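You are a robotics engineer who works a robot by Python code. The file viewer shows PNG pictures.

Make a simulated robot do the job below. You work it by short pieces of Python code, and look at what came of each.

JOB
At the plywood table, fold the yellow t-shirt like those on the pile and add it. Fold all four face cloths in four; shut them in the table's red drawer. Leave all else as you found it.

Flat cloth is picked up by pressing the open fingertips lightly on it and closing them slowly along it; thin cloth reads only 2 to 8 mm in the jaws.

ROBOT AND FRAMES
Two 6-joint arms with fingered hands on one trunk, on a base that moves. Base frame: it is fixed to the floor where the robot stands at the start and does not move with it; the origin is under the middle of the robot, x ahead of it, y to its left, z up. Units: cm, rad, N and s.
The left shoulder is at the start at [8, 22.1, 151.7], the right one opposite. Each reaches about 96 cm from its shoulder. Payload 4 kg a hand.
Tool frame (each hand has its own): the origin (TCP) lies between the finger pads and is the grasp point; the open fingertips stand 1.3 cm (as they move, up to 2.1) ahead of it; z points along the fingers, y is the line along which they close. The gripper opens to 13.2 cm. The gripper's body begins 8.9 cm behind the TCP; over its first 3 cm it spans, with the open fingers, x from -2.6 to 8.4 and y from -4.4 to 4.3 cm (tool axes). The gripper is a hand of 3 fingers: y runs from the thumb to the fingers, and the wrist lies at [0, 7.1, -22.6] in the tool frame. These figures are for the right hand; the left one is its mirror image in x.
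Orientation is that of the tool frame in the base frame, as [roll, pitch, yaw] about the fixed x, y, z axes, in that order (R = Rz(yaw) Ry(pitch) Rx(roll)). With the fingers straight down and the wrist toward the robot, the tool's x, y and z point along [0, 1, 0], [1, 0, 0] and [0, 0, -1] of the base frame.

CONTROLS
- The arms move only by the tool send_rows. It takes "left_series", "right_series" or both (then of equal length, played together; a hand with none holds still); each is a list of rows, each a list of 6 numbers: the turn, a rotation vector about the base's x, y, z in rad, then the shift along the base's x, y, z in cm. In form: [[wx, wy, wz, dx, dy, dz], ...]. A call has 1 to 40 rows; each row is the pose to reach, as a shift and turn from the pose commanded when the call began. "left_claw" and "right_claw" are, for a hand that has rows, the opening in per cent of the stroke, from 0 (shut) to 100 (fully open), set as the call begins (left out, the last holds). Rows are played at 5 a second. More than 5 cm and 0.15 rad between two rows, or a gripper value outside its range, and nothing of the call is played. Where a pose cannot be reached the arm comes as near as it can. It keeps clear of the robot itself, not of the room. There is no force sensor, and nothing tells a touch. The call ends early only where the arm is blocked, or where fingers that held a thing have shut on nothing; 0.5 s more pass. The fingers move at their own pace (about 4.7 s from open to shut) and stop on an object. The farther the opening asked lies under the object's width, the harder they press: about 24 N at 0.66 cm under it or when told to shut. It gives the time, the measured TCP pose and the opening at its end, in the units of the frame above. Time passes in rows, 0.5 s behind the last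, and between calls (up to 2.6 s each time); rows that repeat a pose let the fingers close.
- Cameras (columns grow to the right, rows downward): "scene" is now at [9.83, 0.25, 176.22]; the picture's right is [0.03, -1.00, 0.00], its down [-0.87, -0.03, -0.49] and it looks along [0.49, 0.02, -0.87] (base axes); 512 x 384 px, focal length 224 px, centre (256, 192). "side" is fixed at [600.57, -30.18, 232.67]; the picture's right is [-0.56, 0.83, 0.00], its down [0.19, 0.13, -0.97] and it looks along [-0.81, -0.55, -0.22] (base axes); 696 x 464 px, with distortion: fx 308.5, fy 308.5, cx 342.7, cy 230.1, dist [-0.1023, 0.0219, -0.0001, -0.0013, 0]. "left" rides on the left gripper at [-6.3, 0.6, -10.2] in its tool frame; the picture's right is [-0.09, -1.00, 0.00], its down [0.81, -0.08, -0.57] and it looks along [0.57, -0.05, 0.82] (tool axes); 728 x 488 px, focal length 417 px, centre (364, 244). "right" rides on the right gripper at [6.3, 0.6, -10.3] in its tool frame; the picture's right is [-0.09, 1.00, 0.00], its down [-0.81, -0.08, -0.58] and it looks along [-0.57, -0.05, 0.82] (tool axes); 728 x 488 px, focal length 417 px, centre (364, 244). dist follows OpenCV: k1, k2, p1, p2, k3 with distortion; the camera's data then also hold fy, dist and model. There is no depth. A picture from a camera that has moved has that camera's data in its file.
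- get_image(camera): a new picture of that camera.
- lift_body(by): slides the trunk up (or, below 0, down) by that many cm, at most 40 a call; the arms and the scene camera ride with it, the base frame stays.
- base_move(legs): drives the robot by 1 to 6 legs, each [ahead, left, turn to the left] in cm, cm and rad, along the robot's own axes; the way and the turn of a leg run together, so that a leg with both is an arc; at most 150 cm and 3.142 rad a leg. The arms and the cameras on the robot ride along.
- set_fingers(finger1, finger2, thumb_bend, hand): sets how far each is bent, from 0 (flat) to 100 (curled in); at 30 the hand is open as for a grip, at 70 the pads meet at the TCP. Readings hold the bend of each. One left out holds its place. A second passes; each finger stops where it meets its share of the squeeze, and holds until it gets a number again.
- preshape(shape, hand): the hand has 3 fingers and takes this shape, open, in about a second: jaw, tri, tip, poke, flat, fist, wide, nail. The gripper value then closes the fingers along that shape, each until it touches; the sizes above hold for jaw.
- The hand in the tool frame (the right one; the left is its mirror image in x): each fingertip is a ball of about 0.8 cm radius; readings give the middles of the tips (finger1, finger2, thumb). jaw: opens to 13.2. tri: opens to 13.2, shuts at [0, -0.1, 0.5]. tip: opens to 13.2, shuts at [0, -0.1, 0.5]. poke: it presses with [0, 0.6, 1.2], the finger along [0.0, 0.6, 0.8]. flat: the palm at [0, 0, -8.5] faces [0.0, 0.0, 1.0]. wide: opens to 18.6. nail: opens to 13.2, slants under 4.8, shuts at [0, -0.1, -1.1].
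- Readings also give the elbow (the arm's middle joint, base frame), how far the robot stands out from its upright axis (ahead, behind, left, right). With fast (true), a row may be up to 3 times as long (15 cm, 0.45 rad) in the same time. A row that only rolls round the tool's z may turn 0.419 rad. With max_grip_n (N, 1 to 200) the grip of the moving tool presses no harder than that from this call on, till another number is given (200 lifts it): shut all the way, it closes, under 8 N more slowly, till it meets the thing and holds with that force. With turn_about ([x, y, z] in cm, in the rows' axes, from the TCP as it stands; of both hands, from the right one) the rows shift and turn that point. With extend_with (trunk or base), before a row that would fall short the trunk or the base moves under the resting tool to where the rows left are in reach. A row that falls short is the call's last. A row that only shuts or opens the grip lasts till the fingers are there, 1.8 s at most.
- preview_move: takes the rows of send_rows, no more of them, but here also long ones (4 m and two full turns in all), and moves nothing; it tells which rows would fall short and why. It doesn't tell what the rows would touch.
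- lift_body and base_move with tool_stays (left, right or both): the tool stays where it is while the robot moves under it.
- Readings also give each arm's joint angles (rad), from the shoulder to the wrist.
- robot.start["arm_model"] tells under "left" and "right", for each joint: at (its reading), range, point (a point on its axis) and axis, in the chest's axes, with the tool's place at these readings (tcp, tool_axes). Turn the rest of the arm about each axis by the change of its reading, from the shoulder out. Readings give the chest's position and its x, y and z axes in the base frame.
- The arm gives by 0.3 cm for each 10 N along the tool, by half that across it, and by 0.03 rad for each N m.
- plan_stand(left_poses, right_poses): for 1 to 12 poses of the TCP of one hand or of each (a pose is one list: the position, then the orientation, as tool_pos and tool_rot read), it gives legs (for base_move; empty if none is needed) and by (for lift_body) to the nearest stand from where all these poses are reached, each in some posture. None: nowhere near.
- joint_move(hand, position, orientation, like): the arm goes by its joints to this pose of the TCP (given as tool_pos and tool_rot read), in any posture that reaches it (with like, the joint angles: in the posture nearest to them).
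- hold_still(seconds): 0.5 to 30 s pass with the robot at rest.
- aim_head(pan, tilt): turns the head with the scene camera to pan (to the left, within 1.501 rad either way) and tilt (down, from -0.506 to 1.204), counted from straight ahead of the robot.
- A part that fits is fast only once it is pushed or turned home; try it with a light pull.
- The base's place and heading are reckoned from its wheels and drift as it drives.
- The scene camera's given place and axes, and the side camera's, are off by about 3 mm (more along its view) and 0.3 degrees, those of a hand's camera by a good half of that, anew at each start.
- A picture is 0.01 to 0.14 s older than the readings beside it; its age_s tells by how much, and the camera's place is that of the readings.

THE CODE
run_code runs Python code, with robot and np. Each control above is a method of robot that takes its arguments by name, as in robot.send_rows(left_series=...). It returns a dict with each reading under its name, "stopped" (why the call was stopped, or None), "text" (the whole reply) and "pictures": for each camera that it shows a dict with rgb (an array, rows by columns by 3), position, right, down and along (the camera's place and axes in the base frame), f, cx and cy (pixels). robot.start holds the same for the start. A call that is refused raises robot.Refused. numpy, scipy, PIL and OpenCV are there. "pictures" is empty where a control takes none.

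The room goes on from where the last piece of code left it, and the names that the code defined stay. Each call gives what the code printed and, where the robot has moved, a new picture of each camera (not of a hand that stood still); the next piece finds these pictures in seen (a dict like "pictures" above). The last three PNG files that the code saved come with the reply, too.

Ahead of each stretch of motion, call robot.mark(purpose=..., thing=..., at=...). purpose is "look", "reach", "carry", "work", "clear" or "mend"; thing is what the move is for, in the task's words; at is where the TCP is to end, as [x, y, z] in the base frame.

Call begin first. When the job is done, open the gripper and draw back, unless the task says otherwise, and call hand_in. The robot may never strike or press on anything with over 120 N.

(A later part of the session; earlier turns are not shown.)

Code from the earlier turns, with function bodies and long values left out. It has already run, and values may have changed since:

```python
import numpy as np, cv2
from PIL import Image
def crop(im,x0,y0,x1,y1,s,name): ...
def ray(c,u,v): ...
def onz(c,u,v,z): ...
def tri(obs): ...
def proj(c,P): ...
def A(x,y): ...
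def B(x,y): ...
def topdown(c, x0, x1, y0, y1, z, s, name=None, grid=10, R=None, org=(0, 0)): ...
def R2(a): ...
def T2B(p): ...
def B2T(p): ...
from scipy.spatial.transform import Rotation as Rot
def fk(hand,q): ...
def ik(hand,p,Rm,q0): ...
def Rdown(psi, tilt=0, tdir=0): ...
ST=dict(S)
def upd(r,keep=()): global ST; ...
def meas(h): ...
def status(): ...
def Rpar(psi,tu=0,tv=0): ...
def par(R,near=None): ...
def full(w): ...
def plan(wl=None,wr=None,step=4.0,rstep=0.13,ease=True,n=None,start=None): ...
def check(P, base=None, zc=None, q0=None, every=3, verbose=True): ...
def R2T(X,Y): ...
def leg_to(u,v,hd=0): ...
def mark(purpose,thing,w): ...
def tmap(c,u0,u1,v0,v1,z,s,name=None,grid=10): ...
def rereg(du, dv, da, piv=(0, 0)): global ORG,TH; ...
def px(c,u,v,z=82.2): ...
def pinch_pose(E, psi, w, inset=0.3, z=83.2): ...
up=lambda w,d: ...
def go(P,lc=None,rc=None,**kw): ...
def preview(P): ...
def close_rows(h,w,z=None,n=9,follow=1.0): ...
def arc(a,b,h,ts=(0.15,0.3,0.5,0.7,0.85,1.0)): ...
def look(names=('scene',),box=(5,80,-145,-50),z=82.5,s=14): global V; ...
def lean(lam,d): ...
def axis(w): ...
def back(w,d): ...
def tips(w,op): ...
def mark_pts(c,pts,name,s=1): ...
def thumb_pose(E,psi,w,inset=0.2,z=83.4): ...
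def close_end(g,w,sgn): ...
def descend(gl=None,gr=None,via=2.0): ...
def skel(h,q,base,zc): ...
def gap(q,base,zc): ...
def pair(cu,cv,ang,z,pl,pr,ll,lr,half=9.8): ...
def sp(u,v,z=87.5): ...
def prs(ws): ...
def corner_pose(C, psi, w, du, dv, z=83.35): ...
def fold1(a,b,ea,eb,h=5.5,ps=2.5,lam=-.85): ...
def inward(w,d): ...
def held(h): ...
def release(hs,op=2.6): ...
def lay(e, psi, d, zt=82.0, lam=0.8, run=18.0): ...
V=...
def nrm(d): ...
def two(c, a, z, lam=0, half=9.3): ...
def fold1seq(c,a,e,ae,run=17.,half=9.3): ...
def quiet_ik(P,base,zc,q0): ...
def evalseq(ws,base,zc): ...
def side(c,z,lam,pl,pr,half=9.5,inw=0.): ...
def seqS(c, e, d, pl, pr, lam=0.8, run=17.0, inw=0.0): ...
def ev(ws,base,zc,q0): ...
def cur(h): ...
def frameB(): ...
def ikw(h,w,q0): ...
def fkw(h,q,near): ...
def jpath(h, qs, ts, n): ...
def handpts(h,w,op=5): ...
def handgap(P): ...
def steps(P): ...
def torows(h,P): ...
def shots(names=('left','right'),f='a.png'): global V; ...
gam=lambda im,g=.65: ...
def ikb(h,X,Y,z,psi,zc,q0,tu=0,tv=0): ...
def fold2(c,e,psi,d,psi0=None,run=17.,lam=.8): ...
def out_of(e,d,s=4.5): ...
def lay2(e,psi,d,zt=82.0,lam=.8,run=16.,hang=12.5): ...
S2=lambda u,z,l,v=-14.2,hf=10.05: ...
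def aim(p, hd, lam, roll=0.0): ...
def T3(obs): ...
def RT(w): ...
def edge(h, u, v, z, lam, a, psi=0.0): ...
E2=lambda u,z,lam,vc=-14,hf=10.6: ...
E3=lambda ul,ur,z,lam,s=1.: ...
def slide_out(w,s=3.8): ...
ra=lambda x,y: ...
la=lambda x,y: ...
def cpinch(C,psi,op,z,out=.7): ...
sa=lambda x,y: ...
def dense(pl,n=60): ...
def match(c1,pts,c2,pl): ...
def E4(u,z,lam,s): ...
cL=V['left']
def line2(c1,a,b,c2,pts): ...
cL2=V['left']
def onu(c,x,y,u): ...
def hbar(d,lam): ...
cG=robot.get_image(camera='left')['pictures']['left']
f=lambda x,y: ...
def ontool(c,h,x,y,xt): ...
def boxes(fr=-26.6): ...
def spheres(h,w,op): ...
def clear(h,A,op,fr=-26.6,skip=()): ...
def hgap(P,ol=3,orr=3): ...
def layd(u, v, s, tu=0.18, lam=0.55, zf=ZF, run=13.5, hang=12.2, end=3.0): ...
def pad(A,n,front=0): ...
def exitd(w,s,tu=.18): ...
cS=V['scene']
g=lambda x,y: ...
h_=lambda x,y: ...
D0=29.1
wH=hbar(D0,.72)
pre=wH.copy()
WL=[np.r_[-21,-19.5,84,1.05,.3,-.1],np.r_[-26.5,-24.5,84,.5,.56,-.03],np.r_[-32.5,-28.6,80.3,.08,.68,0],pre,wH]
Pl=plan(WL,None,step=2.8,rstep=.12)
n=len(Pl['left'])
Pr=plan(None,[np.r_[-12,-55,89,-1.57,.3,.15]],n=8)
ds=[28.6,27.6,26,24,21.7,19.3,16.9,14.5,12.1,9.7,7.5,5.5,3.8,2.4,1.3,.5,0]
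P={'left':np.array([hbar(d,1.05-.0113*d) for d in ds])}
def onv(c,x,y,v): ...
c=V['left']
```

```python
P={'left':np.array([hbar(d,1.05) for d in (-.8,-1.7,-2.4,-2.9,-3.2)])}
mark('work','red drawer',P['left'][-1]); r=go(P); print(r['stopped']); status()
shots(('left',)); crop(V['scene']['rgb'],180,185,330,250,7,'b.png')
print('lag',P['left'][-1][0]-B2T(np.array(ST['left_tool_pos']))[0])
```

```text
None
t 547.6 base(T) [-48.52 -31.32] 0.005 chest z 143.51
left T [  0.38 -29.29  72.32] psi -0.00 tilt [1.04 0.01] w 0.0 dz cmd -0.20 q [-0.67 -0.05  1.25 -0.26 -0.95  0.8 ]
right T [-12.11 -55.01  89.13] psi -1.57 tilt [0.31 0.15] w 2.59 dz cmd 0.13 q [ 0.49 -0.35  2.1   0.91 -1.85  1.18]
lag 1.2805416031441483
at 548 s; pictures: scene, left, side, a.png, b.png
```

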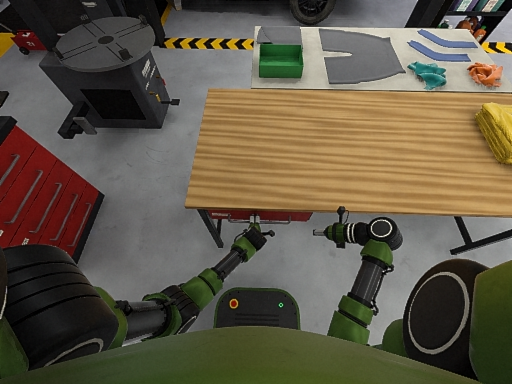

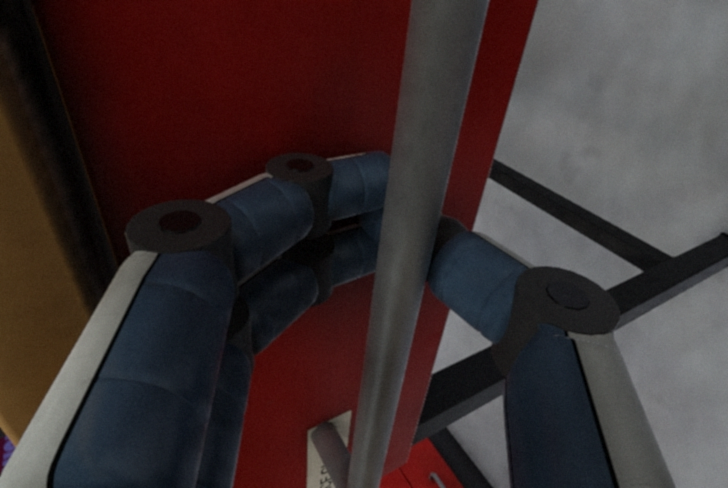

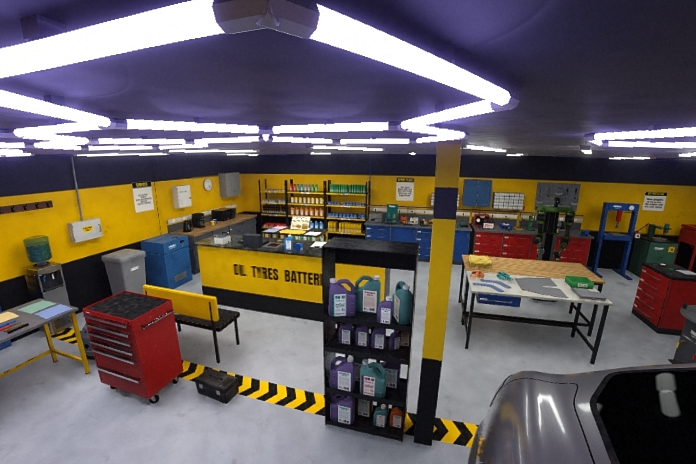

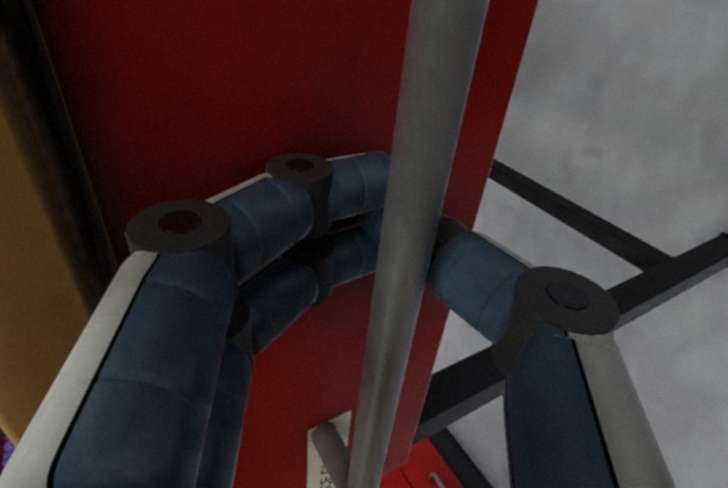

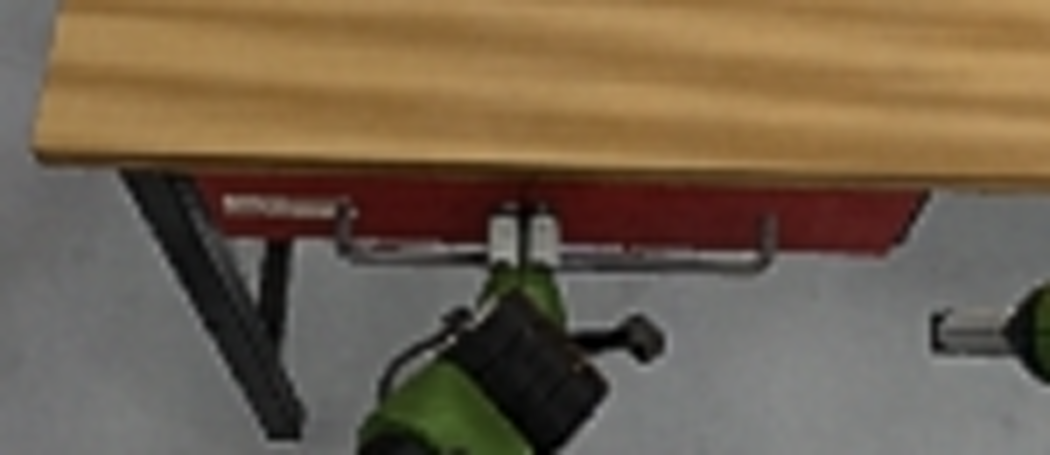

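```python
P={'left':np.array([hbar(d,1.05) for d in (-1.8,-.8,-.2,0,0)])}
mark('clear','red drawer',np.r_[-16,-22,84]); go(P,lc=3.5/.132); status()
if ST['left_grip_width']>2.9:
    b=hbar(0,1.05); b[:3]-=5*RT(b)[:,2]
    Pl=plan([b,np.r_[-12,-25,80,0,1.0,0],np.r_[-15,-18,86,0,.95,0]],None,step=3.5); check(Pl,verbose=False)
    if preview(Pl): go(Pl)
status(); shots(('left',)); crop(V['scene']['rgb'],180,185,330,250,7,'b.png'); crop(V['scene']['rgb'],400,70,512,190,8,'c.png')
```

```text
t 549.1 base(T) [-48.52 -31.32] 0.005 chest z 143.52
left T [ -1.62 -29.56  72.59] psi 0.00 tilt [1.05 0.  ] w 3.81 dz cmd 0.07 q [-0.72 -0.1   1.3  -0.28 -0.95  0.86]
right T [-11.97 -55.02  89.07] psi -1.57 tilt [0.3  0.15] w 2.59 dz cmd 0.07 q [ 0.49 -0.35  2.1   0.91 -1.85  1.18]
left n 9 worst 0.00 margin 0.43 maxdq 0.13 elbow z 106
every row is in reach
t 551.5 base(T) [-48.52 -31.32] 0.005 chest z 143.51
left T [-15.11 -18.    86.02] psi 0.00 tilt [0.95 0.  ] w 3.4 dz cmd 0.02 q [-0.65 -0.65  2.14 -0.16 -1.29  0.68]
right T [-11.99 -54.99  89.09] psi -1.57 tilt [0.3  0.15] w 2.59 dz cmd 0.09 q [ 0.49 -0.35  2.1   0.91 -1.85  1.18]
at 551 s; pictures: scene, left, side, a.png, b.png, c.png
```

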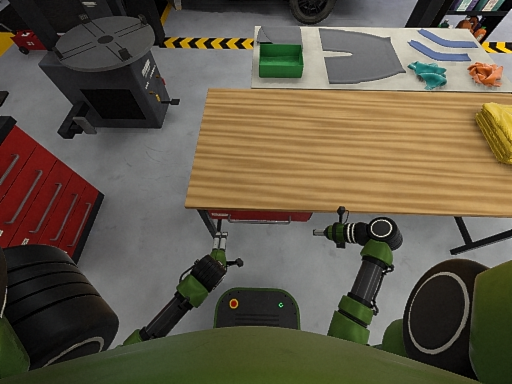

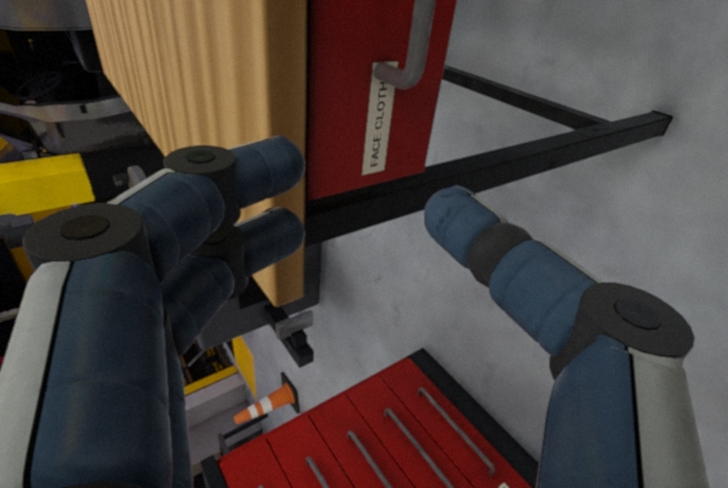

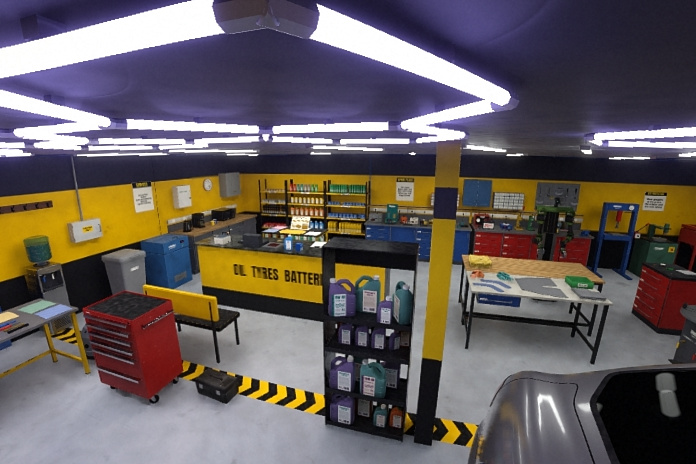

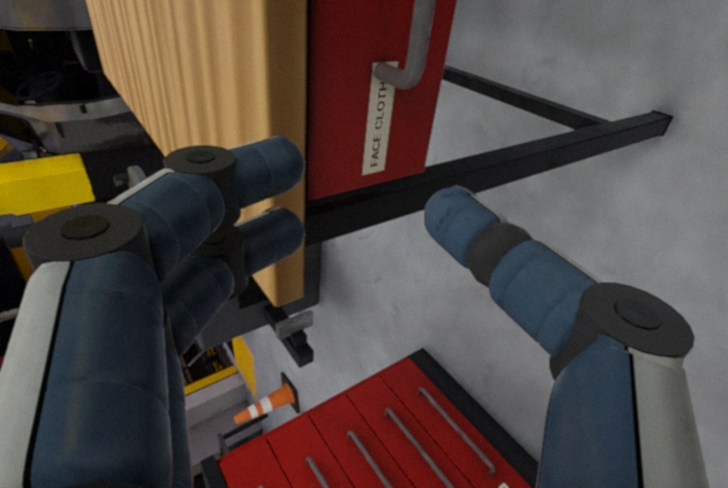

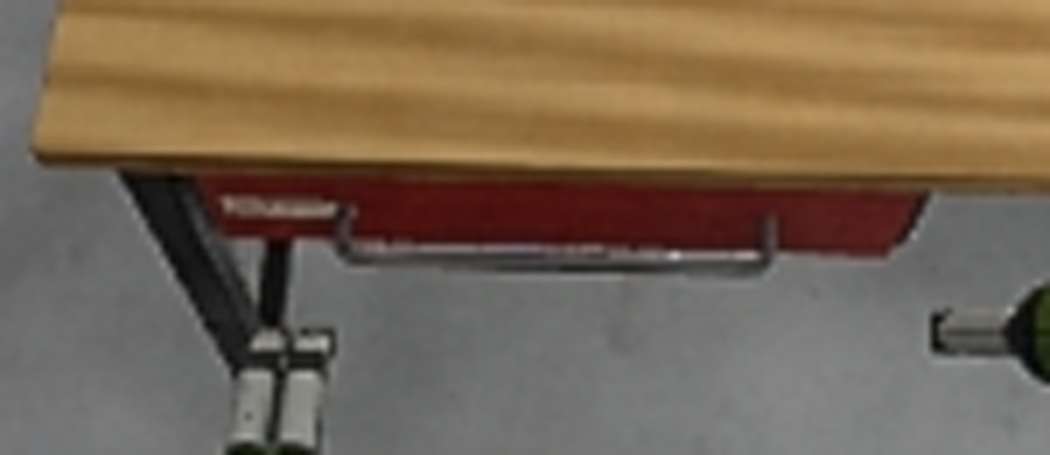

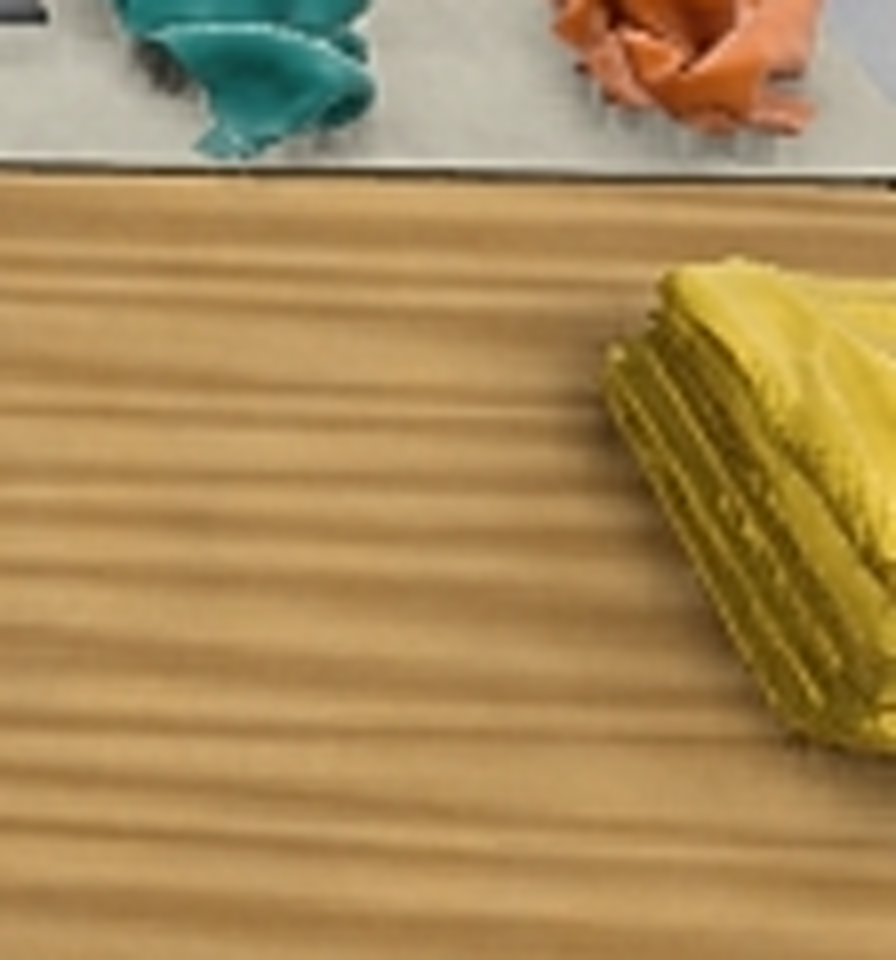

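```python
c=V['left']; print('label corner now',onv(c,398.5,61,-18.18),onv(c,362,175,-9.71),' at first [1.06 -18.18 71.82] [1.18 -9.71 73.65]')
s=robot.get_image(camera='side')['pictures']['side']
Image.fromarray(np.vstack([cv2.resize(x['rgb'][240:310,455:615],None,fx=7,fy=7,interpolation=cv2.INTER_CUBIC) for x in (robot.start['pictures']['side'],s)])).save('a.png')
```

```text
label corner now [  0.7  -18.18  71.89] [ 0.9  -9.71 73.93]  at first [1.06 -18.18 71.82] [1.18 -9.71 73.65]
at 551 s; pictures: a.png
```

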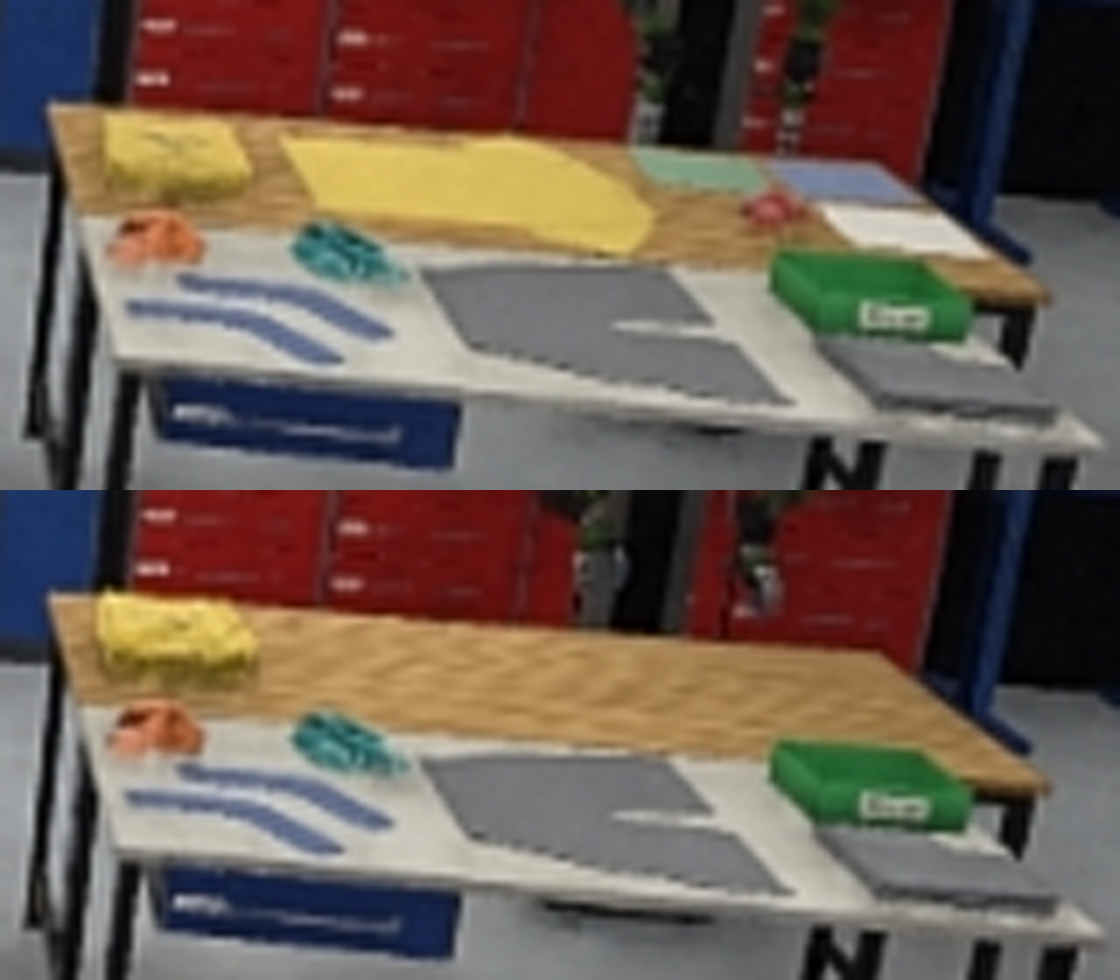

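```python
now=robot.get_image(camera='scene')['pictures']['scene']
# first closed view from this stand was overwritten; use the stored hand views and the bar's line instead
print('bar now (scene)',px(now,180+650/7-.5,185+268/7-.5,72.87),'before',px(now,180+650/7-.5,185+267/7-.5,72.87))
for nm,cc,p in (('first',cL,(483,130.5)),('first2',cL2,(328,322)),('now',c,(398.5,61))): print(nm,px(cc,*p,71.82).round(2))
for nm,cc,p in (('first',cL,(445,225)),('first2',cL2,(298,419)),('now',c,(362,175))): print(nm,px(cc,*p,73.65).round(2))
crop(gam(c['rgb'],.6),280,0,480,260,4,'a.png')
```

```text
bar now (scene) [ -1.57 -37.38  72.87] before [ -1.5  -37.38  72.87]
first [  1.05 -18.17  71.82]
first2 [  1.09 -18.18  71.82]
now [  0.79 -18.16  71.82]
first [ 1.24 -9.73 73.65]
first2 [ 1.09 -9.75 73.65]
now [ 1.26 -9.49 73.65]
at 551 s; pictures: a.png
```

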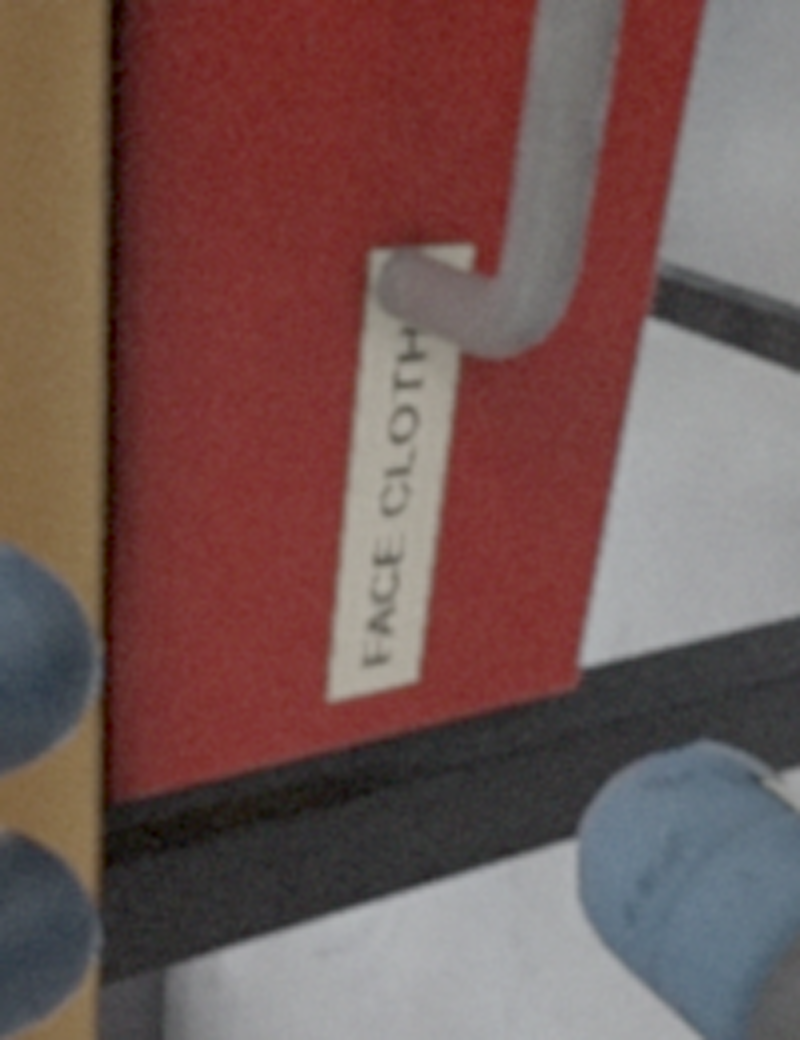

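Request:
hand_in()

```text
Handed in.
```

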